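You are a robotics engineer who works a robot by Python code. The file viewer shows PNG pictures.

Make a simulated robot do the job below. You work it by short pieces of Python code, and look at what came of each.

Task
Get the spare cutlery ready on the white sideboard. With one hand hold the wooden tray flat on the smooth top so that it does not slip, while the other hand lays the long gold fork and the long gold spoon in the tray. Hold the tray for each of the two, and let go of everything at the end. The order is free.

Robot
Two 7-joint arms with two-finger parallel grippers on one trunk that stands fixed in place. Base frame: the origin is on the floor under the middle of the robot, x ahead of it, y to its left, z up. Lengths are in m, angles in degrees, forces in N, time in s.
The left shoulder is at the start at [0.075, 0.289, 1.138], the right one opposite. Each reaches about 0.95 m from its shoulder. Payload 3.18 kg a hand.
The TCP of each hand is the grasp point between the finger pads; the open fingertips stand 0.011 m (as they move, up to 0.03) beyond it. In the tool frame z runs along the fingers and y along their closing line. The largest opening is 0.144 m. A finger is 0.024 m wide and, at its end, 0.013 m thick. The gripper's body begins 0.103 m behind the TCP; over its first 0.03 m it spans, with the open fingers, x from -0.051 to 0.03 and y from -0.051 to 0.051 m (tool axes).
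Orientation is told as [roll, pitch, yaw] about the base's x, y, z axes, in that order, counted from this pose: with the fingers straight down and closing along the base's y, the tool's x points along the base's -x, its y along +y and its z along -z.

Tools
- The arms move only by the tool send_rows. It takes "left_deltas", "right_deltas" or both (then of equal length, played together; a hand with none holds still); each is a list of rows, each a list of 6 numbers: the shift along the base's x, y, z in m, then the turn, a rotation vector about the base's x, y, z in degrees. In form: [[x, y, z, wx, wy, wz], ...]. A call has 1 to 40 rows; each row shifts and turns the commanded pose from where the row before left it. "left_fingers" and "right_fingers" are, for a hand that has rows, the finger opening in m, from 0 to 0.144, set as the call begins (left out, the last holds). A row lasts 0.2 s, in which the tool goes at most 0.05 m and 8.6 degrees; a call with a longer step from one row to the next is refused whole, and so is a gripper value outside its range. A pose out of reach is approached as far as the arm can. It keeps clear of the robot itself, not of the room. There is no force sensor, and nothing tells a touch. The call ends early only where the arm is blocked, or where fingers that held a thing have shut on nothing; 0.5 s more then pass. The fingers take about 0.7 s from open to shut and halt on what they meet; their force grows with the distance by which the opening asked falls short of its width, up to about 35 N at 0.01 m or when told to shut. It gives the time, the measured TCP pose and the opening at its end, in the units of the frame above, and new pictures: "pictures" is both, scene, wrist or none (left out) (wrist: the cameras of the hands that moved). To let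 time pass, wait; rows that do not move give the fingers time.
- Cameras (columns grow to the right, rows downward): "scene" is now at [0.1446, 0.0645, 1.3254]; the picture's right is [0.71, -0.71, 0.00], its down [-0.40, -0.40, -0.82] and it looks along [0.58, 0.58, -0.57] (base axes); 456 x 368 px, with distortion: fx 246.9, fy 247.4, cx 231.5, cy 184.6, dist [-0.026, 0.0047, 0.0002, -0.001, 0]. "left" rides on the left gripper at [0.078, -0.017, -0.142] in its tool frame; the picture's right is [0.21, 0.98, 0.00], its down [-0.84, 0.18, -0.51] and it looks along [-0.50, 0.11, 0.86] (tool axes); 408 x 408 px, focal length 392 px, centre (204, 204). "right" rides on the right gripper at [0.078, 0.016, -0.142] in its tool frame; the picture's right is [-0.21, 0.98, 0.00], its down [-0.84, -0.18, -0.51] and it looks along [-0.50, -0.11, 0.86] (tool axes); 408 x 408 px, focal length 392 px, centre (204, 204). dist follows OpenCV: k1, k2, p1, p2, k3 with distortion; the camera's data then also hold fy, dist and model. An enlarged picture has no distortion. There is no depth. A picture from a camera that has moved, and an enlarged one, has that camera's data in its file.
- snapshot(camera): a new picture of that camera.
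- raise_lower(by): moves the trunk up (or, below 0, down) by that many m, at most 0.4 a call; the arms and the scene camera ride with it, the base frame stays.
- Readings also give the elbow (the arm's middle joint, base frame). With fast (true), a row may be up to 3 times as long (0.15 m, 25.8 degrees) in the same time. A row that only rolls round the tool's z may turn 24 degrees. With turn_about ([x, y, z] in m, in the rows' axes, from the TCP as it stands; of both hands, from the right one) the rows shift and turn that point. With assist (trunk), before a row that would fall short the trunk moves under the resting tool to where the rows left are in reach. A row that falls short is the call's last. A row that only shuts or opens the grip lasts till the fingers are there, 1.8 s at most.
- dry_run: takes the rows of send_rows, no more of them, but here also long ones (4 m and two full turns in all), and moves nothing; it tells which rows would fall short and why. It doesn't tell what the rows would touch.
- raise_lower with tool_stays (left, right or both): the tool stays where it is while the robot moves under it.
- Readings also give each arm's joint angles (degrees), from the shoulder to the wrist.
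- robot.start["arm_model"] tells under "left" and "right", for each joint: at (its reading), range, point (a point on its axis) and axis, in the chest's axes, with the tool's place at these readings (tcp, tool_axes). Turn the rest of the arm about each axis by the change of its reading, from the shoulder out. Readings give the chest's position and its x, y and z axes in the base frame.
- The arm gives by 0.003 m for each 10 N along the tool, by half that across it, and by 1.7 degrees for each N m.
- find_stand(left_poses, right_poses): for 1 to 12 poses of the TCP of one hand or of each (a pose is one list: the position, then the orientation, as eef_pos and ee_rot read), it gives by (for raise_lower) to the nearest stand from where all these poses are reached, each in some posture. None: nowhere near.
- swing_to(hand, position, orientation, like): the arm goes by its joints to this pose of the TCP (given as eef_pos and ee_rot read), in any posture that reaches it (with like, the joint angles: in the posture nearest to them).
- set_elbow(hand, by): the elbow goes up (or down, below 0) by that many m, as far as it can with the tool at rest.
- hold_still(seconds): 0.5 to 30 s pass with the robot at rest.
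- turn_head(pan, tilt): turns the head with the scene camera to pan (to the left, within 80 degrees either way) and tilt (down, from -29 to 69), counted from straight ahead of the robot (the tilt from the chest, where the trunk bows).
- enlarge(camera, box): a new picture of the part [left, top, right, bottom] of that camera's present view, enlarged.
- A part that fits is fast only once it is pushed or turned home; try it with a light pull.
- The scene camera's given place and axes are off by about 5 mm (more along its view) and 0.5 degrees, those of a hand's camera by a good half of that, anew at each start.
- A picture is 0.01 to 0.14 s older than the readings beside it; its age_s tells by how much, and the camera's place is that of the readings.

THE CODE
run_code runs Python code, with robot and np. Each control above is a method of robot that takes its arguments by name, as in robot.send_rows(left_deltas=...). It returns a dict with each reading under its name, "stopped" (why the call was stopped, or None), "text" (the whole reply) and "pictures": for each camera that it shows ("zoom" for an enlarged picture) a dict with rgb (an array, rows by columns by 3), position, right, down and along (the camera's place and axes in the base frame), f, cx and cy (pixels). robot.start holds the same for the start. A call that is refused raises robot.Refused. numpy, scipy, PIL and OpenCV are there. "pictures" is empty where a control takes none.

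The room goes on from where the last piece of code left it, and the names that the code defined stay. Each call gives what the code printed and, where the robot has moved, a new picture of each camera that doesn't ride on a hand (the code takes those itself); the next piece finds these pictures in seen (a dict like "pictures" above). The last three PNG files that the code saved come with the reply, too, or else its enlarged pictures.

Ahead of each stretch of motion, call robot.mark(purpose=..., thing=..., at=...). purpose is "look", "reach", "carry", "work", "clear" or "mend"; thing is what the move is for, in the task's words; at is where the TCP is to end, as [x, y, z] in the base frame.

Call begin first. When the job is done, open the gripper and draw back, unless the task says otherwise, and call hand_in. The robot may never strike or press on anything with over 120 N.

Request:
begin()

```text
The code runs in /workdir/runs/start0.
time_s: 0.0
left_eef_pos: [0.4569, 0.5103, 1.0377]
left_ee_rot: [0.0, 0.0, -0.1]
left_grip_width: 0.1441
left_joint angles: [-0.2, 124.7, 5.8, 107.1, 150.5, -93.3, 45.6]
left_elbow: [0.1336, 0.5856, 1.3424]
right_eef_pos: [0.4115, 0.0775, 1.1119]
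right_ee_rot: [0.0, 0.1, -0.1]
right_grip_width: 0.1437
right_joint angles: [126.1, -0.3, -84.9, 88.3, -100.0, 117.0, -127.9]
right_elbow: [0.3919, -0.254, 1.3168]
trunk travel left (down, up): [-0.22, 0.149]
chest position: [0.055, 0.0013, 1.1392]
chest axes: [[0.9925, 0.0, -0.122], [0.0, 1.0, 0.0], [0.122, 0.0, 0.9925]]
head pan, tilt: [45.0, 34.5]
at 0 s; pictures: scene
```

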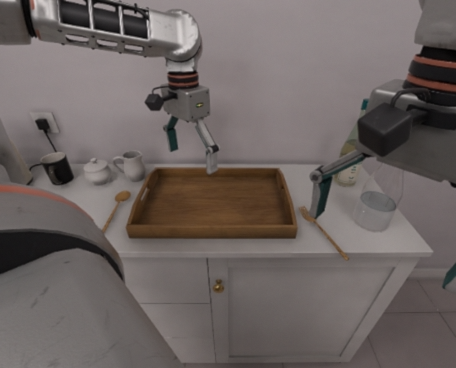

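```python
import pprint
s=robot.start
print(s.keys())
print(s['text'])
for k,v in s['pictures'].items():
    print(k,{a:b for a,b in v.items() if a!='rgb'})
pprint.pprint(s['arm_model'])
from PIL import Image
def save(p,name,scale=2):
    im=Image.fromarray(p['rgb']); im=im.resize((im.width*scale,im.height*scale),Image.LANCZOS); im.save(name)
L0=robot.snapshot(camera='left')['pictures']['left']
R0=robot.snapshot(camera='right')['pictures']['right']
S0=robot.snapshot(camera='scene')['pictures']['scene']
for p in (L0,R0,S0): print({a:b for a,b in p.items() if a!='rgb'})
save(L0,'L0.png');save(R0,'R0.png');save(S0,'S0.png',3)
```

```text
dict_keys(['stopped', 'text', 'time_s', 'left_eef_pos', 'left_ee_rot', 'left_grip_width', 'left_joint angles', 'left_elbow', 'right_eef_pos', 'right_ee_rot', 'right_grip_width', 'right_joint angles', 'right_elbow', 'trunk travel left (down, up)', 'chest position', 'chest axes', 'head pan, tilt', 'pictures', 'arm_model'])
time_s: 0.0
left_eef_pos: [0.4569, 0.5103, 1.0377]
left_ee_rot: [0.0, 0.0, -0.1]
left_grip_width: 0.1441
left_joint angles: [-0.2, 124.7, 5.8, 107.1, 150.5, -93.3, 45.6]
left_elbow: [0.1336, 0.5856, 1.3424]
right_eef_pos: [0.4115, 0.0775, 1.1119]
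right_ee_rot: [0.0, 0.1, -0.1]
right_grip_width: 0.1437
right_joint angles: [126.1, -0.3, -84.9, 88.3, -100.0, 117.0, -127.9]
right_elbow: [0.3919, -0.254, 1.3168]
trunk travel left (down, up): [-0.22, 0.149]
chest position: [0.055, 0.0013, 1.1392]
chest axes: [[0.9925, 0.0, -0.122], [0.0, 1.0, 0.0], [0.122, 0.0, 0.9925]]
head pan, tilt: [45.0, 34.5]
scene {'position': array([0.1446, 0.0645, 1.3254]), 'right': array([ 0.7072, -0.707 ,  0.    ]), 'down': array([-0.4005, -0.4006, -0.8241]), 'along': array([ 0.5827,  0.5828, -0.5664]), 'f': 246.9, 'cx': 231.5, 'cy': 184.6, 'fy': 247.4, 'dist': array([-0.026 ,  0.0047,  0.0002, -0.001 ,  0.    ]), 'model': 'radial', 'age_s': 0.037}
right {'position': array([0.3335, 0.0946, 1.2554]), 'right': array([2.088e-01, 9.779e-01, 3.000e-04]), 'down': array([ 0.8429, -0.1801,  0.507 ]), 'along': array([ 0.4958, -0.1057, -0.8619]), 'f': 391.8, 'cx': 204.0, 'cy': 204.0, 'age_s': 0.042}
left {'position': array([0.3797, 0.495 , 1.1796]), 'right': array([-2.096e-01,  9.778e-01, -6.000e-04]), 'down': array([0.8421, 0.1809, 0.5082]), 'along': array([ 0.497 ,  0.106 , -0.8613]), 'f': 391.8, 'cx': 204.0, 'cy': 204.0, 'age_s': 0.043}
{'left': {'at': [-0.23, 124.69, 5.81, 107.08, 150.51, -93.32, 45.57],
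          'axis': [[0.0, -1.0, 0.0],
                   [1.0, 0.0, -0.004],
                   [-0.0023, -0.8223, -0.5691],
                   [0.0979, 0.5661, -0.8185],
                   [-0.9506, 0.2965, 0.0914],
                   [-0.6748, -0.6063, 0.4208],
                   [-0.1221, -0.0002, 0.9925]],
          'point': [[0.02, 0.2156, 0.0],
                    [0.02, 0.2886, 0.0],
                    [0.0203, 0.3784, 0.0621],
                    [0.052, 0.5861, 0.2096],
                    [0.1634, 0.5783, 0.2175],
                    [0.3806, 0.5105, 0.1966],
                    [0.3873, 0.5105, 0.1421]],
          'range': [[-66.0, 170.0],
                    [-23.0, 147.0],
                    [-147.0, 147.0],
                    [2.0, 144.0],
                    [-164.0, 164.0],
                    [-164.0, 164.0],
                    [-172.0, 172.0]],
          'slides': [False, False, False, False, False, False, False],
          'tcp': [0.4112, 0.5106, -0.0525],
          'tool_axes': [[-0.9925, -0.0001, -0.1221],
                        [-0.0001, 1.0, 0.0002],
                        [0.1221, 0.0002, -0.9925]]},
 'right': {'at': [126.12, -0.27, -84.85, 88.33, -100.03, 116.96, -127.9],
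           'axis': [[0.0, -1.0, 0.0],
                    [0.5895, 0.0, -0.8078],
                    [0.8078, 0.0047, 0.5895],
                    [-0.5868, -0.0897, 0.8048],
                    [-0.0331, 0.9957, 0.0869],
                    [-0.6179, 0.5323, -0.5787],
                    [0.1205, 0.0004, -0.9927]],
           'point': [[0.02, -0.2156, 0.0],
                     [0.02, -0.2886, 0.0],
                     [0.1082, -0.2881, 0.0644],
                     [0.3123, -0.2557, 0.2168],
                     [0.334, -0.1494, 0.2445],
                     [0.3265, 0.0781, 0.2643],
                     [0.3331, 0.0781, 0.2097]],
           'range': [[-66.0, 170.0],
                     [-23.0, 147.0],
                     [-147.0, 147.0],
                     [2.0, 144.0],
                     [-164.0, 164.0],
                     [-164.0, 164.0],
                     [-172.0, 172.0]],
           'slides': [False, False, False, False, False, False, False],
           'tcp': [0.3567, 0.0782, 0.0151],
           'tool_axes': [[-0.9927, 0.0004, -0.1205],
                         [0.0003, 1.0, 0.0004],
                         [0.1205, 0.0004, -0.9927]]}}
{'position': array([0.3797, 0.495 , 1.1796]), 'right': array([-2.096e-01,  9.778e-01, -6.000e-04]), 'down': array([0.8421, 0.1809, 0.5082]), 'along': array([ 0.497 ,  0.106 , -0.8613]), 'f': 391.8, 'cx': 204.0, 'cy': 204.0, 'age_s': 0.043}
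{'position': array([0.3335, 0.0946, 1.2554]), 'right': array([2.088e-01, 9.779e-01, 3.000e-04]), 'down': array([ 0.8429, -0.1801,  0.507 ]), 'along': array([ 0.4958, -0.1057, -0.8619]), 'f': 391.8, 'cx': 204.0, 'cy': 204.0, 'age_s': 0.042}
{'position': array([0.1446, 0.0645, 1.3254]), 'right': array([ 0.7072, -0.707 ,  0.    ]), 'down': array([-0.4005, -0.4006, -0.8241]), 'along': array([ 0.5827,  0.5828, -0.5664]), 'f': 246.9, 'cx': 231.5, 'cy': 184.6, 'fy': 247.4, 'dist': array([-0.026 ,  0.0047,  0.0002, -0.001 ,  0.    ]), 'model': 'radial', 'age_s': 0.037}
at 0 s; pictures: L0.png, R0.png, S0.png
```

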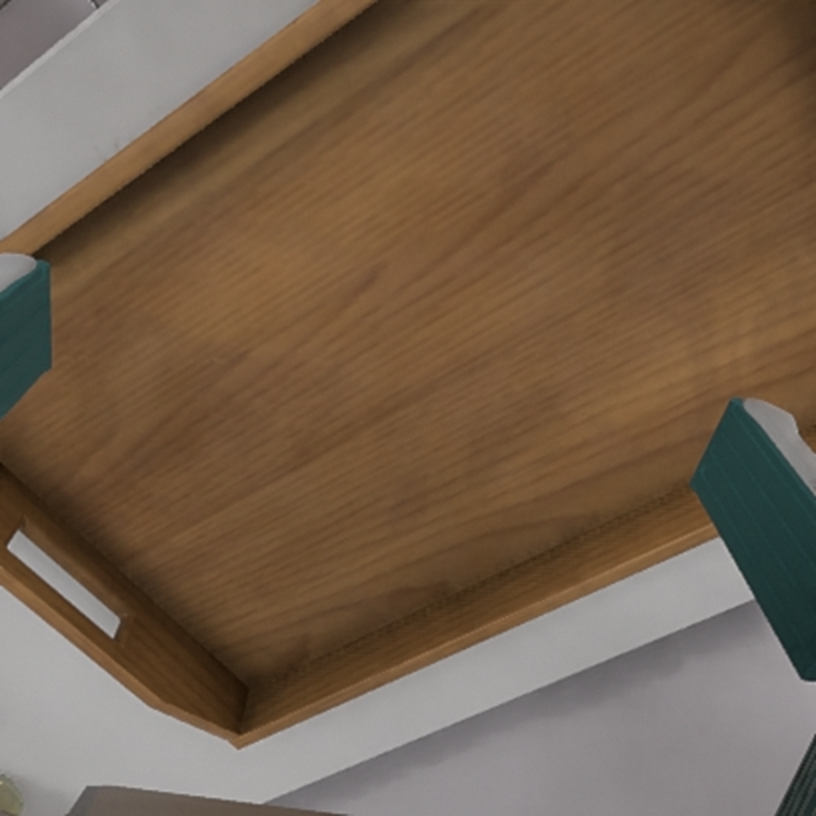

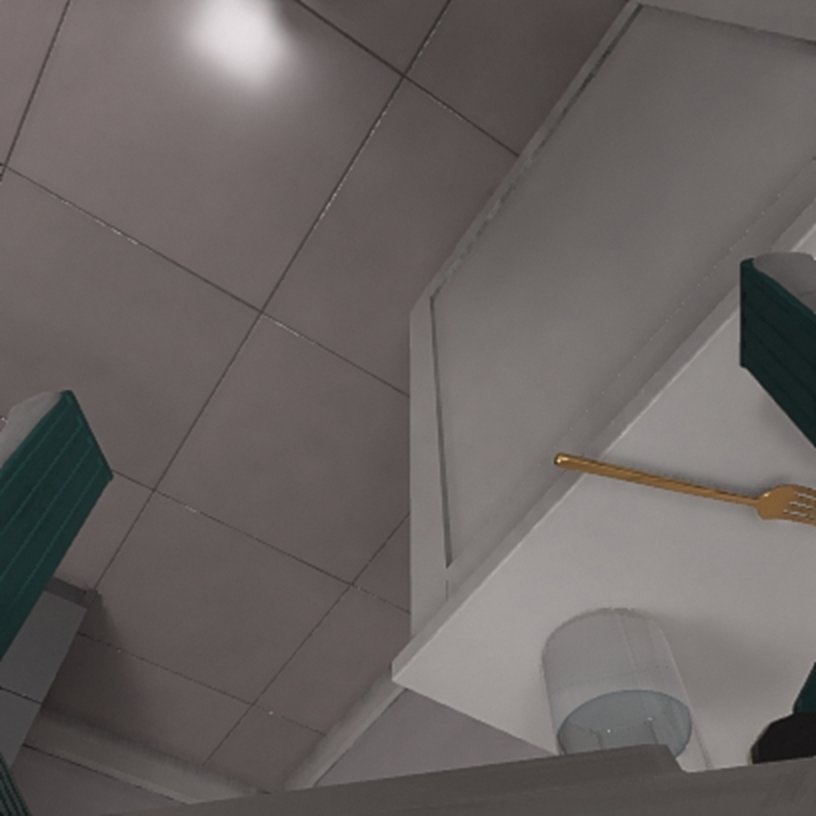

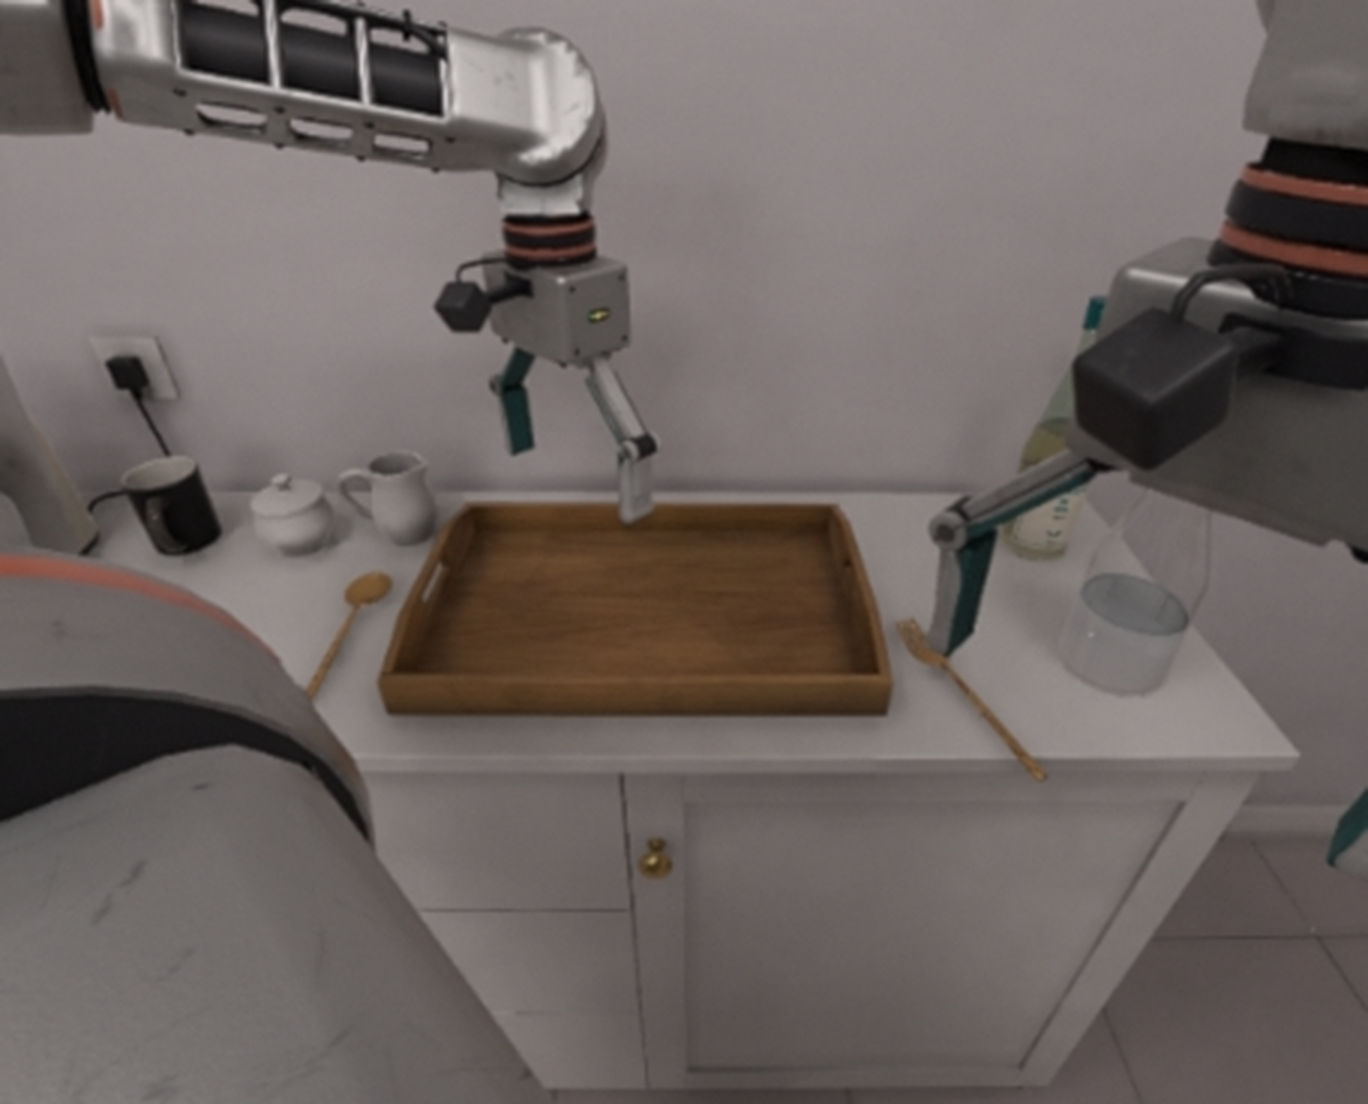

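```python
Z1=robot.enlarge(camera='scene',box=[80,140,180,240])['pictures']['zoom']
Z2=robot.enlarge(camera='scene',box=[270,160,380,270])['pictures']['zoom']
Z3=robot.enlarge(camera='right',box=[258,180,408,330])['pictures']['zoom']
for p in (Z1,Z2,Z3): print(p['rgb'].shape,{a:b for a,b in p.items() if a!='rgb'})
save(Z1,'Z1.png',2);save(Z2,'Z2.png',2);save(Z3,'Z3.png',2)
```

```text
(373, 456, 3) {'position': array([0.1446, 0.0645, 1.3254]), 'right': array([ 0.7072, -0.707 ,  0.    ]), 'down': array([-0.4005, -0.4006, -0.8241]), 'along': array([ 0.5827,  0.5828, -0.5664]), 'f': 913.0, 'cx': 605.7, 'cy': 166.1, 'age_s': 0.037}
(373, 456, 3) {'position': array([0.1446, 0.0645, 1.3254]), 'right': array([ 0.7072, -0.707 ,  0.    ]), 'down': array([-0.4005, -0.4006, -0.8241]), 'along': array([ 0.5827,  0.5828, -0.5664]), 'f': 827.1, 'cx': -88.8, 'cy': 83.2, 'age_s': 0.037}
(408, 408, 3) {'position': array([0.3335, 0.0946, 1.2554]), 'right': array([2.088e-01, 9.779e-01, 3.000e-04]), 'down': array([ 0.8429, -0.1801,  0.507 ]), 'along': array([ 0.4958, -0.1057, -0.8619]), 'f': 1065.7, 'cx': -146.9, 'cy': 65.3, 'age_s': 0.042}
at 0 s; pictures: Z1.png, Z2.png, Z3.png
```

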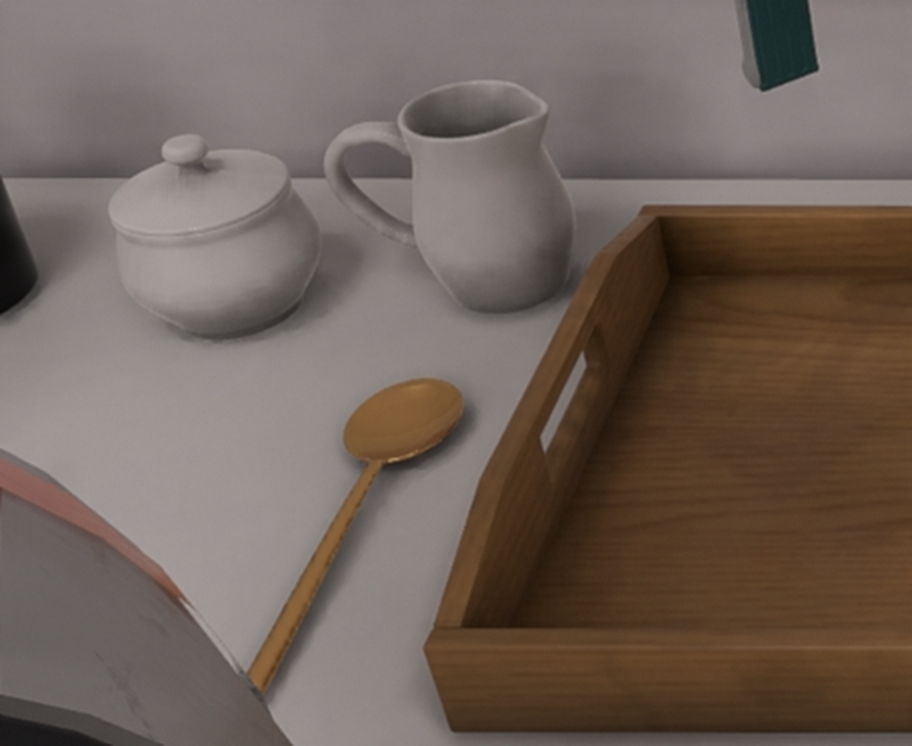

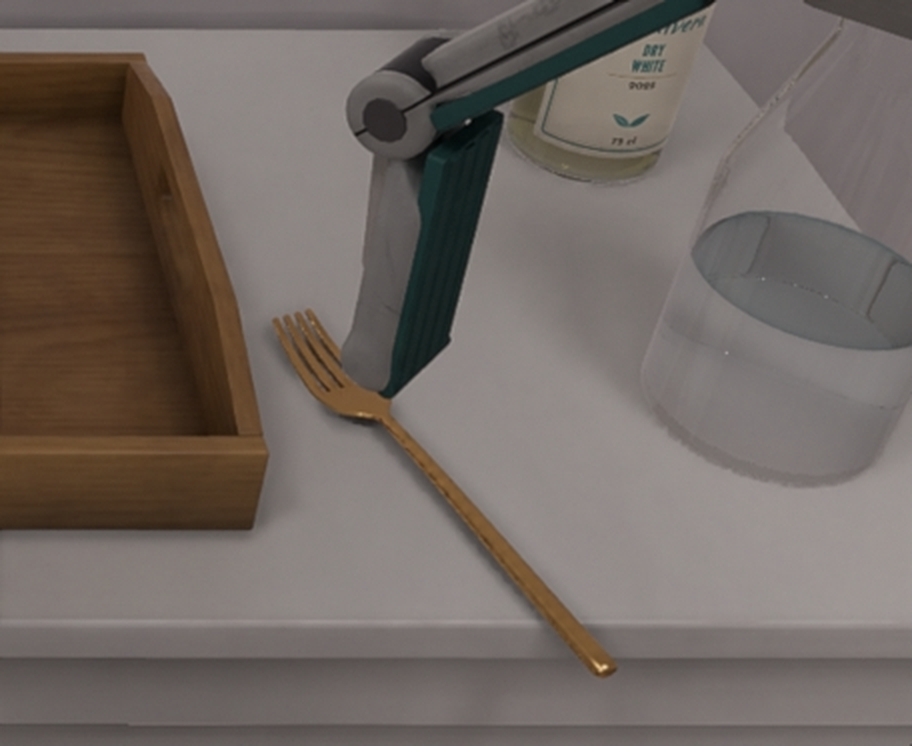

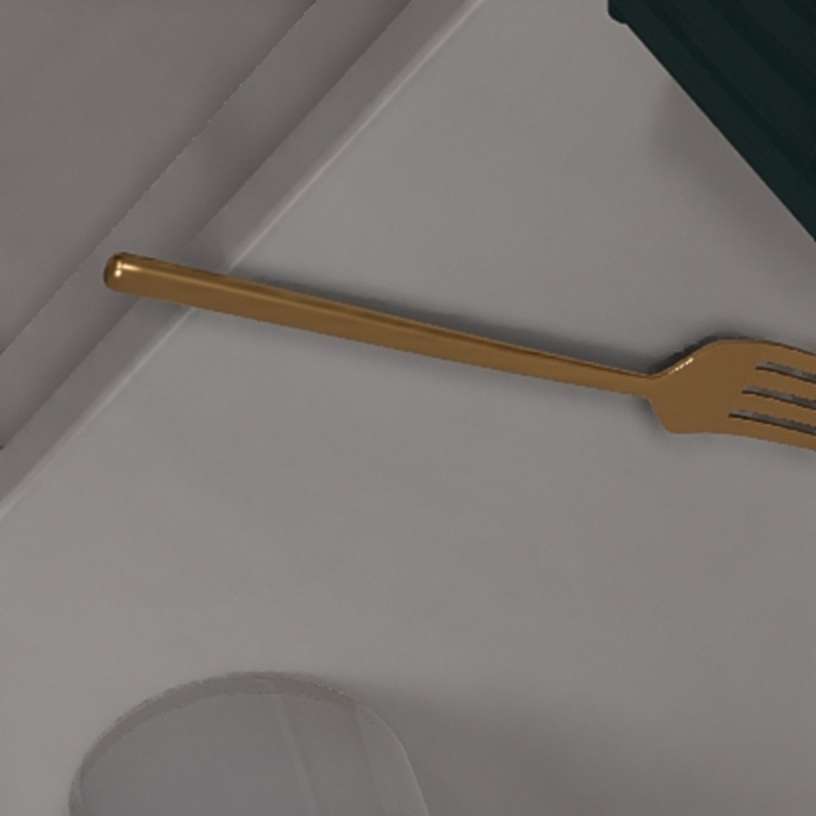

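```python
import cv2
from scipy.spatial.transform import Rotation as Rot
def ray(p,u,v,scale=1):
    # (u,v) continuous picture coordinates in the scaled picture
    u=u/scale; v=v/scale
    if 'dist' in p:
        K=np.array([[p['f'],0,p['cx']],[0,p['fy'],p['cy']],[0,0,1]])
        x,y=cv2.undistortPoints(np.array([[[u,v]]],float),K,np.array(p['dist']))[0,0]
    else:
        x=(u-p['cx'])/p['f']; y=(v-p['cy'])/p['f']
    d=x*p['right']+y*p['down']+p['along']
    return np.array(p['position']),d/np.linalg.norm(d)
def onz(r,z):
    o,d=r; return o+d*(z-o[2])/d[2]
def tri(*rs):
    A=np.zeros((3,3));b=np.zeros(3)
    for o,d in rs:
        M=np.eye(3)-np.outer(d,d);A+=M;b+=M@o
    X=np.linalg.solve(A,b)
    return X,[round(float(np.linalg.norm(np.cross(X-o,d))),4) for o,d in rs]
def proj(p,X,scale=1):
    q=np.array(X)-p['position']; x=q@p['right']/(q@p['along']); y=q@p['down']/(q@p['along'])
    if 'dist' in p:
        k1,k2,p1,p2,k3=p['dist'];r2=x*x+y*y
        xd=x*(1+k1*r2+k2*r2*r2)+2*p1*x*y+p2*(r2+2*x*x); yd=y*(1+k1*r2+k2*r2*r2)+p1*(r2+2*y*y)+2*p2*x*y
        return np.array([p['f']*xd+p['cx'],p['fy']*yd+p['cy']])*scale
    return np.array([p['f']*x+p['cx'],p['f']*y+p['cy']])*scale
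c=np.sqrt(.5)
U=np.array([c,-c,0]);V=np.array([c,c,0]);Zv=np.array([0,0,1.])
def uv(X): X=np.array(X); return np.array([X@U,X@V,X[2]])
def xy(u,v,z): return u*U+v*V+z*Zv
np.set_printoptions(precision=4,suppress=True)
for n,rs in dict(
 forkend=(ray(Z2,606,672,2),ray(Z3,106,272,2)),
 forkneck=(ray(Z2,387,420,2),ray(Z3,650,386,2)),
 corner=(ray(S0,1298,755,3),ray(R0,393,680,2)),
 trayFRtop=(ray(Z2,144,54,2),ray(L0,239,749,2)),
 trayFRin=(ray(Z2,123,108,2),ray(L0,248,688,2)),
).items():
    X,e=tri(*rs);print(n,X,uv(X),e)
Z4=robot.enlarge(camera='scene',box=[120,155,220,250])['pictures']['zoom']
Z5=robot.enlarge(camera='scene',box=[210,155,310,250])['pictures']['zoom']
Z6=robot.enlarge(camera='left',box=[0,220,188,408])['pictures']['zoom']
save(Z4,'Z4.png',2);save(Z5,'Z5.png',2);save(Z6,'Z6.png',2)
```

```text
forkend [0.6496 0.1369 0.8087] [0.3625 0.5562 0.8087] [0.0072, 0.0072]
forkneck [0.74   0.2791 0.7837] [0.326  0.7206 0.7837] [0.0042, 0.0042]
corner [ 0.788  -0.0098  0.8505] [0.5642 0.5503 0.8505] [0.0073, 0.0073]
trayFRtop [0.8074 0.4827 0.8755] [0.2296 0.9123 0.8755] [0.0023, 0.0023]
trayFRin [0.7895 0.4809 0.848 ] [0.2182 0.8983 0.848 ] [0.0003, 0.0003]
at 0 s; pictures: Z4.png, Z5.png, Z6.png
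```

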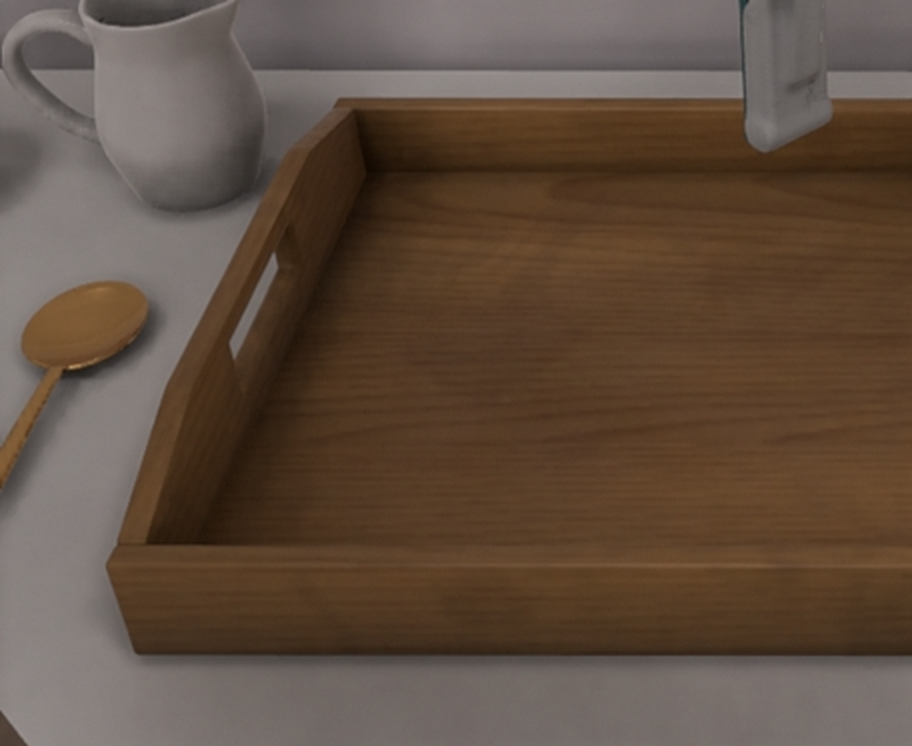

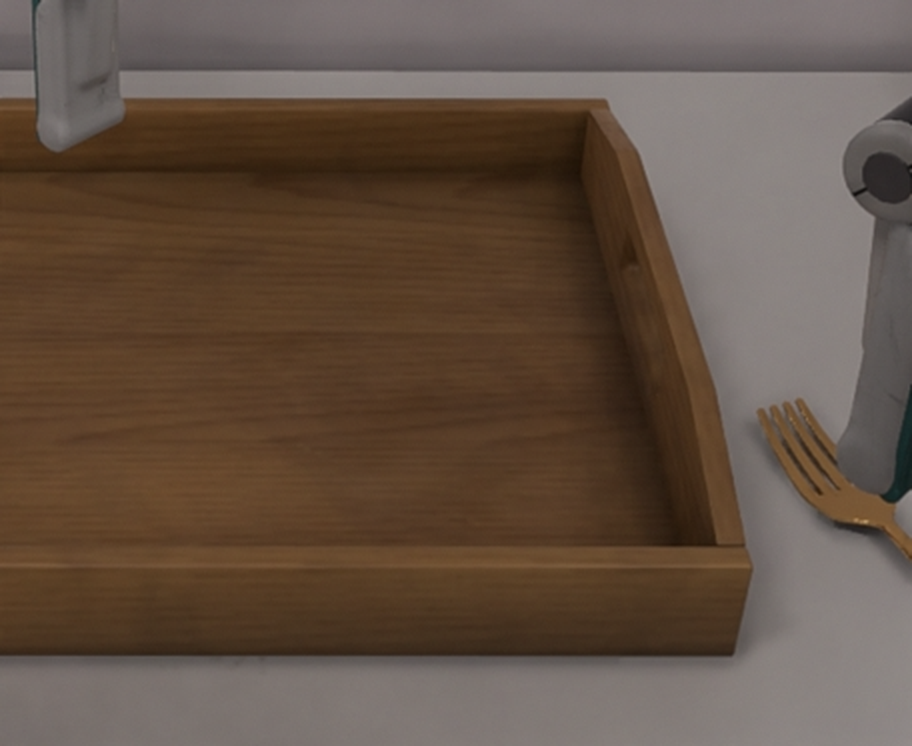

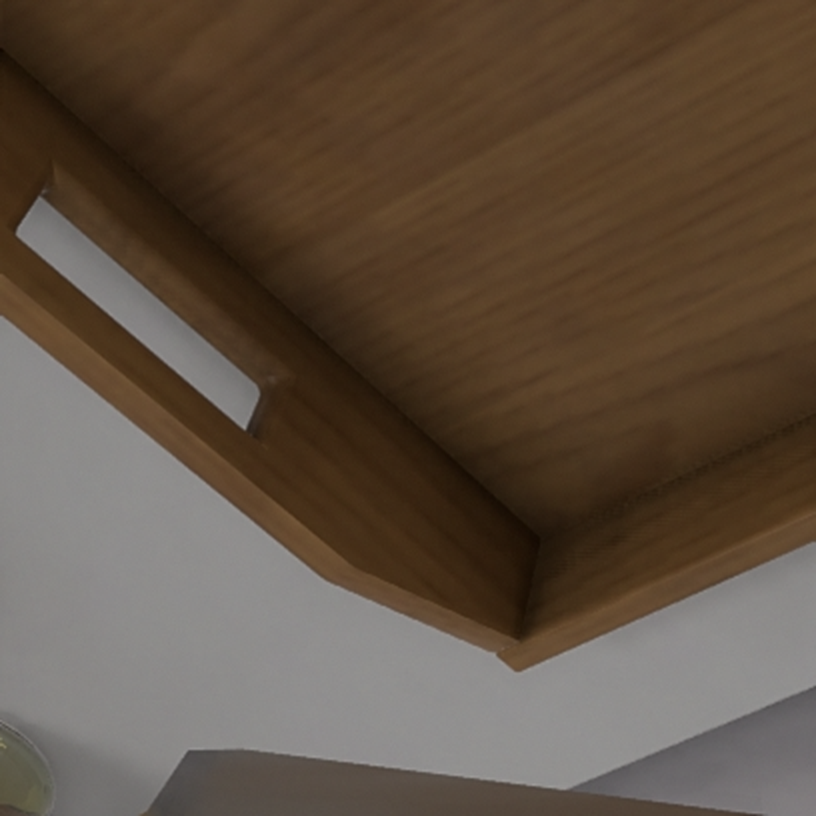

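```python
Z7=robot.enlarge(camera='left',box=[0,0,200,200])['pictures']['zoom']
Z8=robot.enlarge(camera='right',box=[170,210,350,390])['pictures']['zoom']
Z9=robot.enlarge(camera='scene',box=[320,150,456,280])['pictures']['zoom']
save(Z7,'Z7.png',2);save(Z8,'Z8.png',2);save(Z9,'Z9.png',2)
for z in (0.82,0.83,0.84):
    print('z',z)
    for n,r in dict(fend_s=ray(Z2,606,672,2),fend_r=ray(Z3,106,272,2),fneck_s=ray(Z2,387,420,2),fneck_r=ray(Z3,650,386,2),ftip=ray(Z2,293,315,2),cor_s=ray(S0,1298,755,3),cor_r=ray(R0,393,680,2),
       trayNL=ray(Z4,134,654,2),trayNR=ray(Z5,735,655,2),sp_tip=ray(Z1,430,380,2),sp_neck=ray(Z1,376,463,2),sp_h=ray(Z1,257,686,2)).items():
        print('  ',n,uv(onz(r,z)))
```

```text
z 0.82
   fend_s [0.3492 0.55   0.82  ]
   fend_r [0.3641 0.5468 0.82  ]
   fneck_s [0.3056 0.6858 0.82  ]
   fneck_r [0.3163 0.6851 0.82  ]
   ftip [0.2811 0.7581 0.82  ]
   cor_s [0.5857 0.573  0.82  ]
   cor_r [0.6049 0.5709 0.82  ]
   trayNL [-0.2257  0.6219  0.82  ]
   trayNR [0.233  0.6214 0.82  ]
   sp_tip [-0.3112  0.8435  0.82  ]
   sp_neck [-0.3131  0.781   0.82  ]
   sp_h [-0.3072  0.6451  0.82  ]
z 0.83
   fend_s [0.3434 0.542  0.83  ]
   fend_r [0.3596 0.5412 0.83  ]
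   fneck_s [0.3007 0.6751 0.83  ]
   fneck_r [0.313  0.6764 0.83  ]
   ftip [0.2767 0.746  0.83  ]
   cor_s [0.5752 0.5646 0.83  ]
   cor_r [0.5949 0.5647 0.83  ]
   trayNL [-0.2201  0.6125  0.83  ]
   trayNR [0.2295 0.612  0.83  ]
   sp_tip [-0.304   0.8297  0.83  ]
   sp_neck [-0.3058  0.7685  0.83  ]
   sp_h [-0.3     0.6352  0.83  ]
z 0.84
   fend_s [0.3376 0.5341 0.84  ]
   fend_r [0.3552 0.5356 0.84  ]
   fneck_s [0.2958 0.6645 0.84  ]
   fneck_r [0.3096 0.6676 0.84  ]
   ftip [0.2722 0.734  0.84  ]
   cor_s [0.5647 0.5562 0.84  ]
   cor_r [0.5849 0.5586 0.84  ]
   trayNL [-0.2145  0.6031  0.84  ]
   trayNR [0.226  0.6026 0.84  ]
   sp_tip [-0.2967  0.8159  0.84  ]
   sp_neck [-0.2985  0.7559  0.84  ]
   sp_h [-0.2928  0.6254  0.84  ]
at 0 s; pictures: Z7.png, Z8.png, Z9.png
```

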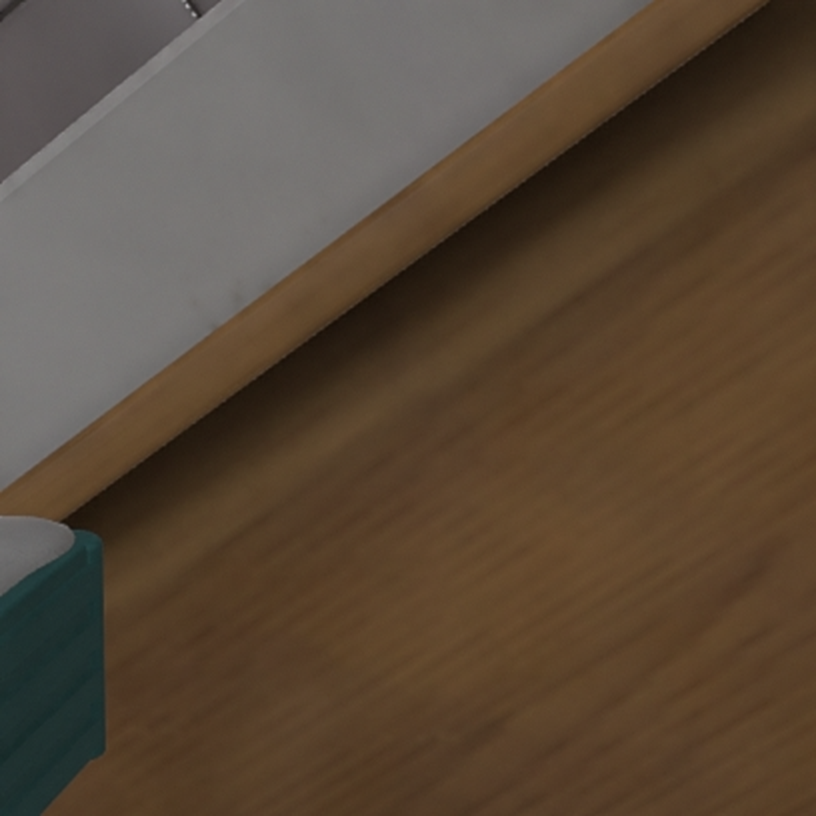

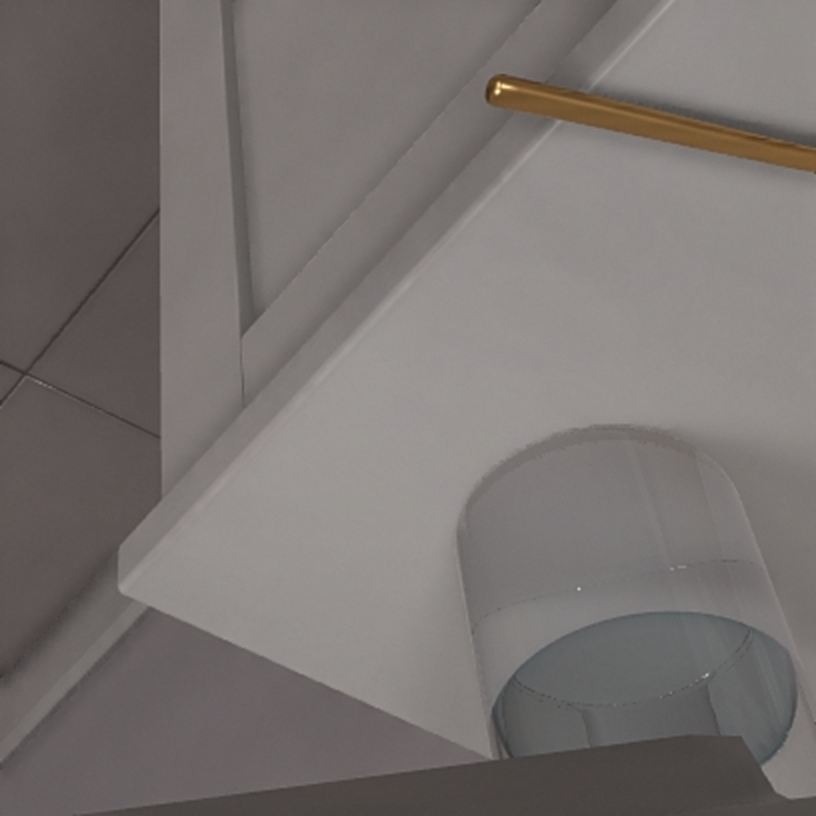

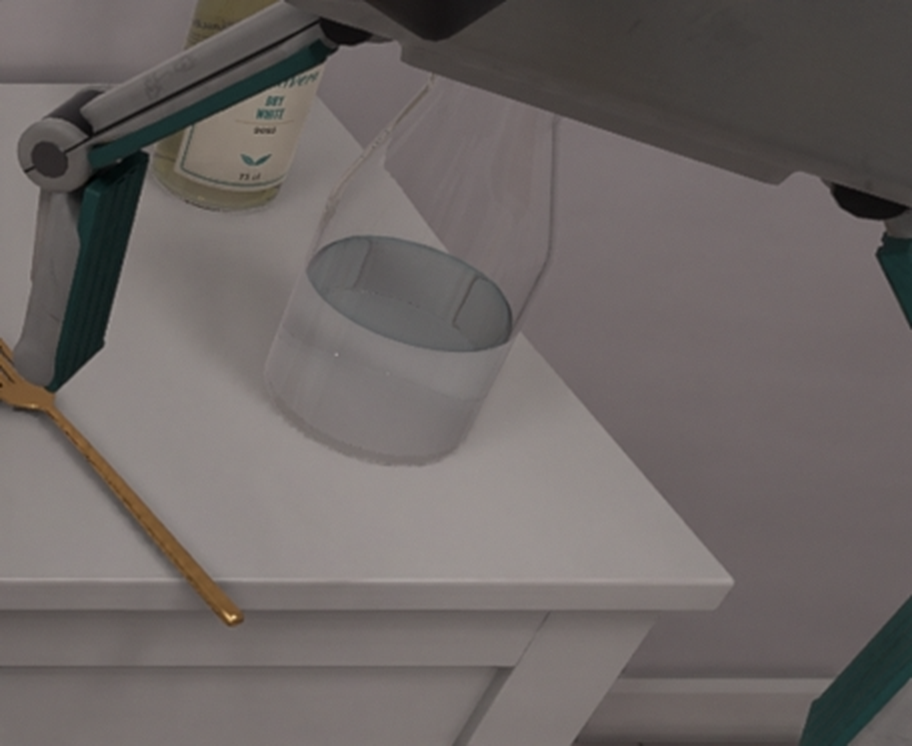

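```python
from scipy.optimize import least_squares
R00=np.diag([-1.,1,-1])
def Rtool(rpy): return Rot.from_euler('xyz',rpy,degrees=True).as_matrix()@R00
def toolpt(st,h,p): return np.array(st[h+'_eef_pos'])+Rtool(st[h+'_ee_rot'])@np.array(p)
st0=robot.start
pads=[('left',L0,'left',(.012,-.072),(49,263)),('left',L0,'left',(-.012,-.072),(51,369)),('left',L0,'left',(.012,.072),(731,399)),('left',L0,'left',(-.012,.072),(691,484)),
('right',R0,'right',(.012,-.072),(73,391)),('right',R0,'right',(-.012,-.072),(113,476)),('right',R0,'right',(.012,.072),(741,261)),('right',R0,'right',(-.012,.072),(741,365)),
('scene',Z1,'left',(.012,.072),(762,91)),('scene',Z1,'left',(-.012,.072),(819,71)),('scene',Z2,'right',(.012,.072),(392,398)),('scene',Z2,'right',(-.012,.072),(451,341))]
for cam,p,h,(x,y),px in pads:
    print(cam,h,x,y,px,proj(p,toolpt(st0,h,[x,y,0.011]),2))
def corr(p,d):
    q=dict(p); B=np.stack([p['right'],p['down'],p['along']],1)
    q['position']=p['position']+B@d[:3]; B2=B@Rot.from_rotvec(d[3:]).as_matrix()
    q['right'],q['down'],q['along']=B2.T; return q
P0=dict(zt=.83,vf=.565,ur=.59,vb=.99,a=0,tu=0.005,tv=.76,ta=0,L=.45,W=.3,h=.04,t=.01,tf=.008,pw=.012,pz=.011,feu=.35,fev=.54,fez=.004,fnu=.31,fnv=.675,fnz=.008)
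def T(P,x,y,z):
    ca,sa=np.cos(P['ta']),np.sin(P['ta']); return xy(P['tu']+ca*x-sa*y,P['tv']+sa*x+ca*y,P['zt']+z)
def B(P,x,y):
    ca,sa=np.cos(P['a']),np.sin(P['a']); return xy(ca*x-sa*y,sa*x+ca*y,P['zt'])
obs=[] # (cam,pic,px,fn(P)->point or (pt,pt), sigma)
for cam,p,h,(x,y),px in pads:
    obs.append((cam,p,px,(lambda P,h=h,x=x,y=y: toolpt(st0,h,[np.sign(x)*P['pw'],y,P['pz']])),4))
def tc(sx,sy,top,inner=False):
    return lambda P:T(P,sx*(P['L']/2-inner*P['t']),sy*(P['W']/2-inner*P['t']),P['h'] if top else (P['tf'] if inner else 0))
def ln(f,g): return lambda P:(f(P),g(P))
front=lambda P:(B(P,0,P['vf']),B(P,.5,P['vf'])); back=lambda P:(B(P,0,P['vb']),B(P,.3,P['vb'])); rgt=lambda P:(B(P,P['ur'],.6),B(P,P['ur'],.9))
obs+=[('scene',Z4,(134,654),tc(-1,-1,0),2),('scene',Z5,(735,655),tc(1,-1,0),2),('scene',Z4,(107,566),tc(-1,-1,1),2),('scene',Z5,(752,567),tc(1,-1,1),2),
('scene',Z4,(337,98),tc(-1,1,1),2),('scene',Z5,(607,99),tc(1,1,1),2),('scene',Z4,(367,172),tc(-1,1,0,1),2),('scene',Z5,(582,172),tc(1,1,0,1),3),
('scene',Z4,(147,544),tc(-1,-1,1,1),2),('scene',Z5,(717,545),tc(1,-1,1,1),2),('scene',Z4,(354,110),tc(-1,1,1,1),2),('scene',Z5,(590,110),tc(1,1,1,1),2),
('left',Z6,(518,672),tc(1,1,1),2),('left',Z6,(540,541),tc(1,1,0,1),2),('left',Z6,(521,640),tc(1,1,1,1),3),
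('left',Z6,(816,541),ln(tc(1,1,1),tc(-1,1,1)),2),('left',Z6,(0,48),ln(tc(1,1,0,1),tc(1,-1,0,1)),2),
('left',Z7,(0,492),ln(tc(1,-1,1),tc(-1,-1,1)),2),('left',Z7,(655,0),ln(tc(1,-1,1),tc(-1,-1,1)),2),
('left',Z7,(70,518),ln(tc(1,-1,1,1),tc(-1,-1,1,1)),2),('left',Z7,(770,0),ln(tc(1,-1,1,1),tc(-1,-1,1,1)),2),
('left',Z7,(0,186),front,4),('left',Z7,(228,0),front,4),('left',L0,(270,802),back,2),('left',L0,(752,600),back,2),
('scene',Z4,(300,70),back,2),('scene',Z5,(800,71),back,2),('scene',Z9,(20,580),front,2),('scene',Z9,(735,581),lambda P:B(P,P['ur'],P['vf']),2),('scene',S0,(400,757),front,2),
('scene',Z9,(524,335),rgt,2),('scene',Z9,(320,97),rgt,2),
('right',Z8,(120,592),lambda P:B(P,P['ur'],P['vf']),3),('right',Z8,(670,0),front,3),('right',Z8,(487,757),rgt,2),
('scene',Z2,(609,673),lambda P:xy(P['feu'],P['fev'],P['zt']+P['fez']),3),('right',Z3,(105,272),lambda P:xy(P['feu'],P['fev'],P['zt']+P['fez']),3),
('scene',Z2,(386,419),lambda P:xy(P['fnu'],P['fnv'],P['zt']+P['fnz']),3),('right',Z3,(652,387),lambda P:xy(P['fnu'],P['fnv'],P['zt']+P['fnz']),3)]
pri=dict(pw=(.0115,.001),pz=(.011,.001),fez=(.004,.003),fnz=(.008,.004))
cams=['scene','left','right']
sig={'scene':[.004,.004,.006]+[np.radians(.5)]*3,'left':[.003]*3+[np.radians(.3)]*3,'right':[.003]*3+[np.radians(.3)]*3}
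def fit(verbose=True):
    keys=list(P0)
    def unpack(x): return dict(zip(keys,x[:len(keys)])),{c:x[len(keys)+6*i:len(keys)+6*i+6] for i,c in enumerate(cams)}
    def res(x,split=False):
        P,D=unpack(x); r=[]
        for cam,p,px,fn,s in obs:
            q=corr(p,D[cam]); sc=3 if p is S0 else 2; X=fn(P)
            if isinstance(X,tuple):
                o,d=ray(q,px[0],px[1],sc); n=np.cross(X[0]-o,X[1]-o); n/=np.linalg.norm(n)
                r.append(np.array([n@d/(d@q['along'])*p['f']*sc/s]))
            else: r.append((proj(q,X,sc)-px)/s)
        if split: return r
        for k,(m,s) in pri.items(): r.append(np.array([(P[k]-m)/s]))
        for c in cams: r.append(D[c]/sig[c])
        return np.concatenate(r)
    sol=least_squares(res,np.r_[[P0[k] for k in keys],np.zeros(18)],x_scale=0.01,loss='soft_l1',f_scale=2)
    P,D=unpack(sol.x); sd=np.sqrt(np.diag(np.linalg.pinv(sol.jac.T@sol.jac)))
    if verbose:
        print(', '.join(f'{k}={P[k]:.4f}±{s:.4f}' for k,s in zip(keys,sd)))
        for c in cams: print(c,D[c][:3],np.degrees(D[c][3:]))
        print('big',[(i,np.round(r,1)) for i,r in enumerate(res(sol.x,True)) if np.abs(r).max()>1.5],'cost',sol.cost)
    return P,D
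P,D=fit()
```

```text
left left 0.012 -0.072 (49, 263) [ 66.009  243.5815]
left left -0.012 -0.072 (51, 369) [ 66.6199 348.2672]
left left 0.012 0.072 (731, 399) [732.3549 376.8365]
left left -0.012 0.072 (691, 484) [690.0467 464.2572]
right right 0.012 -0.072 (73, 391) [ 79.7066 377.7296]
right right -0.012 -0.072 (113, 476) [121.4608 464.304 ]
right right 0.012 0.072 (741, 261) [738.1647 248.9908]
right right -0.012 0.072 (741, 365) [737.8892 352.095 ]
scene left 0.012 0.072 (762, 91) [777.1407 101.5549]
scene left -0.012 0.072 (819, 71) [833.3672  79.8864]
scene right 0.012 0.072 (392, 398) [433.8159 414.5839]
scene right -0.012 0.072 (451, 341) [491.5137 357.7389]
zt=0.8190±0.0017, vf=0.5680±0.0010, ur=0.5970±0.0036, vb=1.0246±0.0026, a=-0.0017±0.0030, tu=0.0106±0.0009, tv=0.7689±0.0012, ta=-0.0004±0.0025, L=0.4595±0.0017, W=0.3083±0.0012, h=0.0432±0.0008, t=0.0107±0.0003, tf=0.0089±0.0010, pw=0.0118±0.0003, pz=0.0103±0.0010, feu=0.3576±0.0020, fev=0.5411±0.0022, fez=0.0033±0.0028, fnu=0.3093±0.0021, fnv=0.6736±0.0038, fnz=0.0074±0.0037
scene [ 0.0052  0.0002 -0.0064] [-0.3045  0.1136 -0.0679]
left [ 0.0016 -0.0041  0.003 ] [ 0.0066 -0.0106 -0.0121]
right [ 0.0007 -0.0013  0.0022] [ 0.423  -0.0509 -0.0911]
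big [] cost 11.705950562519675
at 0 s; pictures: none, as the robot has not moved
```

```python
def on(cam,p,px,z,sc=2): return uv(onz(ray(corr(p,D[cam]),px[0],px[1],sc),z))
zt=P['zt']
print('carafe base',[on('scene',Z9,q,zt) for q in [(266,385),(310,440),(400,465),(465,440)]],[on('right',Z8,q,zt) for q in [(457,530),(520,455),(610,425),(720,465)]])
print('bottle',[on('scene',Z9,q,zt) for q in [(157,180),(230,210),(280,195)]])
print('jug',[on('scene',Z1,q,zt) for q in [(455,298),(500,312),(555,295)]],'sugar',[on('scene',Z1,q,zt) for q in [(170,325),(225,337),(290,312)]])
print('spoon tip',on('scene',Z1,(432,379),zt+.012),'neck',on('scene',Z1,(376,463),zt+.008),'h',on('scene',Z1,(258,684),zt+.005))
print('fork tip',on('scene',Z2,(293,314),zt+.013))
# handle ends of tray
def onu(cam,p,px,u):
    o,d=ray(corr(p,D[cam]),px[0],px[1],2); return uv(o+d*(u-o@U)/(d@U))
print('side wall top',uv(tri(ray(corr(Z5,D['scene']),637,150,2),ray(corr(Z6,D['left']),330,582,2))[0]), onu('scene',Z4,(167,384),P['tu']-P['L']/2),onu('scene',Z4,(289,150),P['tu']-P['L']/2))
print('slot',[onu('left',Z6,q,P['tu']+P['L']/2-P['t']) for q in [(55,160),(15,234),(295,378),(262,445)]])
def delta(st,h,pos,Rm):
    p0=np.array(st[h+'_eef_pos']);R0_=Rtool(st[h+'_ee_rot'])
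    return list(pos-p0)+list(Rot.from_matrix(Rm@R0_.T).as_rotvec(degrees=True))
def chain(st,h,poses):
    p0=np.array(st[h+'_eef_pos']);Ra=Rtool(st[h+'_ee_rot']);rows=[]
    for p,rpy in poses:
        Rb=Rtool(rpy); rows.append([float(a) for a in list(p-p0)+list(Rot.from_matrix(Rb@Ra.T).as_rotvec(degrees=True))]);p0=p;Ra=Rb
    return rows
Lp=[(xy(.323,.635,.96),[0,0,65]),(xy(.323,.635,.85),[0,0,65]),(xy(.323,.635,.96),[0,0,65]),(xy(.03,.76,.96),[0,0,45]),(xy(.03,.76,.86),[0,0,45]),(xy(.03,.76,.96),[0,0,45]),(xy(-.3,.73,.96),[0,0,45]),(xy(-.3,.73,.85),[0,0,45])]
print(robot.dry_run(left_deltas=chain(st0,'left',Lp))['text'])
for tilt in (0,20,30,45):
    Rp=[(xy(.235,.64,.95),[0,-tilt,45]),(xy(.235,.655,.865),[0,-tilt,45])]
    print(tilt,Rtool([0,-tilt,45])[:,2],robot.dry_run(right_deltas=chain(st0,'right',Rp))['text'])
```

```text
carafe base [array([0.4351, 0.6995, 0.819 ]), array([0.4408, 0.6579, 0.819 ]), array([0.4787, 0.6402, 0.819 ]), array([0.5209, 0.658 , 0.819 ])] [array([0.5083, 0.6477, 0.819 ]), array([0.4688, 0.6435, 0.819 ]), array([0.4419, 0.6598, 0.819 ]), array([0.4357, 0.7027, 0.819 ])]
bottle [array([0.4441, 0.8974, 0.819 ]), array([0.479 , 0.8634, 0.819 ]), array([0.518 , 0.8803, 0.819 ])]
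jug [array([-0.3161,  0.9051,  0.819 ]), array([-0.2896,  0.8926,  0.819 ]), array([-0.2668,  0.9079,  0.819 ])] sugar [array([-0.4477,  0.8809,  0.819 ]), array([-0.4162,  0.8707,  0.819 ]), array([-0.3936,  0.8924,  0.819 ])]
spoon tip [-0.2951  0.8201  0.831 ] neck [-0.3007  0.7637  0.827 ] h [-0.2977  0.6344  0.824 ]
fork tip [0.283  0.7369 0.832 ]
side wall top [0.2394 0.8508 0.8797] [-0.2192  0.6908  0.8795] [-0.2192  0.8521  0.8785]
slot [array([0.2296, 0.7259, 0.8434]), array([0.2296, 0.7278, 0.869 ]), array([0.2296, 0.8119, 0.8448]), array([0.2296, 0.8104, 0.8693])]
left hand would fall short: row 1, 2, 3 (row 1: joint 1, 2 at its end (1 is at the shoulder); short by 0.044 m and 7.0 degrees; another posture of the arm reaches the last pose; with assist the robot looks for a place from which the rows are in reach)
0 [ 0.  0. -1.] right hand would fall short: row 1, 2 (row 1: the arm would meet the robot's body; short by 0.216 m and 29.0 degrees; no clear posture reaches the last pose from here; with assist the robot looks for a place from which the rows are in reach)
20 [ 0.2418  0.2418 -0.9397] right hand would fall short: row 1, 2 (row 1: the arm would meet the robot's body; short by 0.156 m and 23.0 degrees; no clear posture reaches the last pose from here; it does with the tool turned by [21.0, -21.0, 0.0] degrees about the base axes; with assist the robot looks for a place from which the rows are in reach)
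30 [ 0.3536  0.3536 -0.866 ] right hand would fall short: row 1, 2 (row 1: the arm would meet the robot's body; short by 0.082 m and 14.0 degrees; no clear posture reaches the last pose from here; it does with the tool turned by [14.0, -1.0, 5.0] degrees about the base axes; with assist the robot looks for a place from which the rows are in reach)
45 [ 0.5     0.5    -0.7071] every row is in reach
at 0 s; pictures: scene
```

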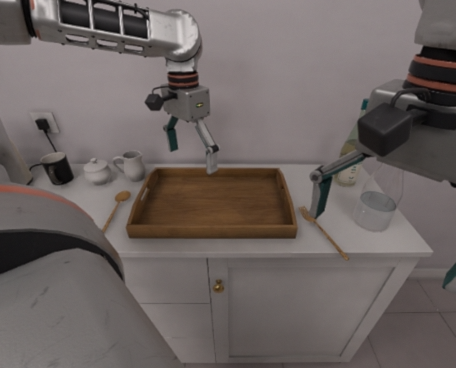

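```python
AM=robot.start['arm_model']
def fk(h,q,st=st0):
    m=AM[h]; Rm=np.eye(3); t=np.zeros(3); pts=[]
    for i in range(7):
        a=np.array(m['axis'][i]);a/=np.linalg.norm(a);p=np.array(m['point'][i]); pts.append(Rm@p+t)
        Ri=Rot.from_rotvec(a*np.radians(q[i]-m['at'][i])).as_matrix()
        t=t+Rm@(p-Ri@p); Rm=Rm@Ri
    pts.append(Rm@np.array(m['tcp'])+t)
    C=np.array(st['chest axes']).T; c0=np.array(st['chest position'])
    return np.array(pts)@C.T+c0, C@Rm@np.array(m['tool_axes']).T
for h in('left','right'):
    pts,Rm=fk(h,st0[h+'_joint angles']);print(pts[-1],pts[3],Rm.round(3).tolist())
def ik(h,pos,rpy,q0,w=1e-4,st=st0):
    Rt=Rtool(rpy); rg=np.array(AM[h]['range']); q0=np.clip(q0,rg[:,0]+1.1,rg[:,1]-1.1)
    def f(q):
        pts,Rm=fk(h,q,st); return np.r_[pts[-1]-pos,0.3*Rot.from_matrix(Rm@Rt.T).as_rotvec(),w*np.radians(q-q0)]
    s=least_squares(f,q0,bounds=(rg[:,0]+1,rg[:,1]-1),max_nfev=100); return s.x,np.linalg.norm(s.fun[:6])
rng=np.random.default_rng(0)
rg=np.array(AM['left']['range'])
for name,(pos,rpy) in dict(fork=Lp[1],tray=Lp[4],spoon=Lp[7]).items():
    print(name); sols=[]
    for k in range(25):
        q,e=ik('left',pos,rpy,rng.uniform(rg[:,0],rg[:,1]))
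        if e<1e-3: sols.append(q)
    for q in sorted(sols,key=lambda q:(q[5]>0,q[0])): print('  ',q.round(0),'elbow uv',uv(fk('left',q)[0][3]).round(2))
print(robot.find_stand(left_poses=[list(p)+r for p,r in Lp],right_poses=[list(xy(.235,.655,.865))+[0,-45,45]])['text'])
```

```text
[0.4567 0.5118 1.037 ] [0.1321 0.5874 1.341 ] [[-1.0, -0.001, 0.001], [-0.001, 1.0, 0.0], [-0.001, 0.0, -1.0]]
[0.4108 0.0794 1.1103] [ 0.3915 -0.2542  1.3161] [[-1.0, 0.001, -0.003], [0.001, 1.0, -0.001], [0.003, -0.001, -1.0]]
fork
   [  65.   11.  -30.   71.  109. -163.  165.] elbow uv [0.04 0.52 0.97]
   [ 112.   22. -124.   71.  137.  -82.  128.] elbow uv [0.01 0.58 1.21]
   [ 62. -22.  22.  71.  71. 163. 158.] elbow uv [0.15 0.38 0.97]
   [ 62. -22.  23.  71.  71. 163. 158.] elbow uv [0.15 0.38 0.97]
   [  68.   16.  -39.   71.  163.  151. -146.] elbow uv [0.02 0.54 0.98]
   [  94.   27.  -91.   71. -124.  105. -105.] elbow uv [-0.01  0.59  1.12]
   [ 110.   23. -120.   71.  -94.   84.  -99.] elbow uv [0.   0.58 1.2 ]
   [ 121.   13. -146.   71.  -62.   68. -103.] elbow uv [0.04 0.54 1.26]
tray
   [-65. 114.  62.  91. 125. -94.  95.] elbow uv [-0.26  0.6   1.18]
   [-41. 128.  20.  91. 137. -69.  80.] elbow uv [-0.21  0.59  1.27]
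   [-39. 133.  14.  91. 142. -64.  75.] elbow uv [-0.2   0.59  1.29]
   [  61.   63.  -44.   91.  120. -129.  112.] elbow uv [-0.26  0.6   1.04]
   [  93.   69.  -89.   91.  122. -106.  101.] elbow uv [-0.27  0.6   1.13]
   [ 109.   68. -109.   91.  124.  -97.   97.] elbow uv [-0.27  0.6   1.16]
   [ 110.   67. -111.   91.  124.  -97.   97.] elbow uv [-0.26  0.6   1.16]
   [ 122.   64. -129.   91.  127.  -89.   93.] elbow uv [-0.26  0.6   1.2 ]
   [  71.   66.  -59.   91. -141.  120. -154.] elbow uv [-0.26  0.6   1.08]
   [  75.   67.  -65.   91. -137.  117. -152.] elbow uv [-0.27  0.6   1.09]
   [ 77. -15.  68.  91.  59. 135. 105.] elbow uv [0.14 0.45 1.03]
   [103. -17. 102.  91.  55.  95. 124.] elbow uv [0.16 0.45 1.17]
   [127.  -4. 136.  91.  36.  62. 147.] elbow uv [0.08 0.49 1.3 ]
   [ 129.   61. -140.   91.  -98.   83. -138.] elbow uv [-0.25  0.6   1.22]
spoon
   [ -60.   68.   70.  101.  120. -115.   73.] elbow uv [-0.47  0.44  1.08]
   [ -51.   67.   66.  101.  120. -120.   75.] elbow uv [-0.46  0.44  1.06]
   [ -45.   66.   63.  101.  120. -125.   77.] elbow uv [-0.46  0.44  1.05]
   [ -45.   65.   62.  101.  121. -125.   77.] elbow uv [-0.46  0.44  1.05]
   [  64.   18.   75.  101.   14. -163.   12.] elbow uv [-0.05  0.56  0.96]
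   [  65.   17.   76.  101.    9. -159.    8.] elbow uv [-0.04  0.56  0.96]
   [ 70. 110. -79. 101. 123. -89.  61.] elbow uv [-0.46  0.45  1.19]
   [  77.   15.   83.  101.  -23. -133.  -18.] elbow uv [-0.01  0.57  1.02]
   [  96.  110.  -95.  101.  121. -101.   67.] elbow uv [-0.47  0.44  1.14]
   [107.  16. 102. 101. -71. -88. -44.] elbow uv [-0.01  0.59  1.19]
   [111.  17. 104. 101. -77. -83. -45.] elbow uv [-0.01  0.59  1.21]
   [ -47.   66.   63.  101. -145.  123.  171.] elbow uv [-0.46  0.44  1.05]
   [-29. 146. -56. 101.  13.  41. 133.] elbow uv [-0.18  0.55  1.36]
   [  40.  115.  -62.  101.  -92.   73. -168.] elbow uv [-0.43  0.46  1.25]
   [ 85.  14.  88. 101.  60. 120.  70.] elbow uv [0.   0.58 1.07]
   [ 92.  14.  92. 101.  60. 110.  75.] elbow uv [0.01 0.59 1.1 ]
   [ 92.  14.  92. 101.  60. 109.  75.] elbow uv [0.01 0.59 1.11]
   [ 92.  14.  92. 101.  60. 109.  75.] elbow uv [0.01 0.59 1.11]
   [ 133.  114. -116.  101. -145.  123.  171.] elbow uv [-0.46  0.44  1.05]
by: -0.1
at 0 s; pictures: scene
```

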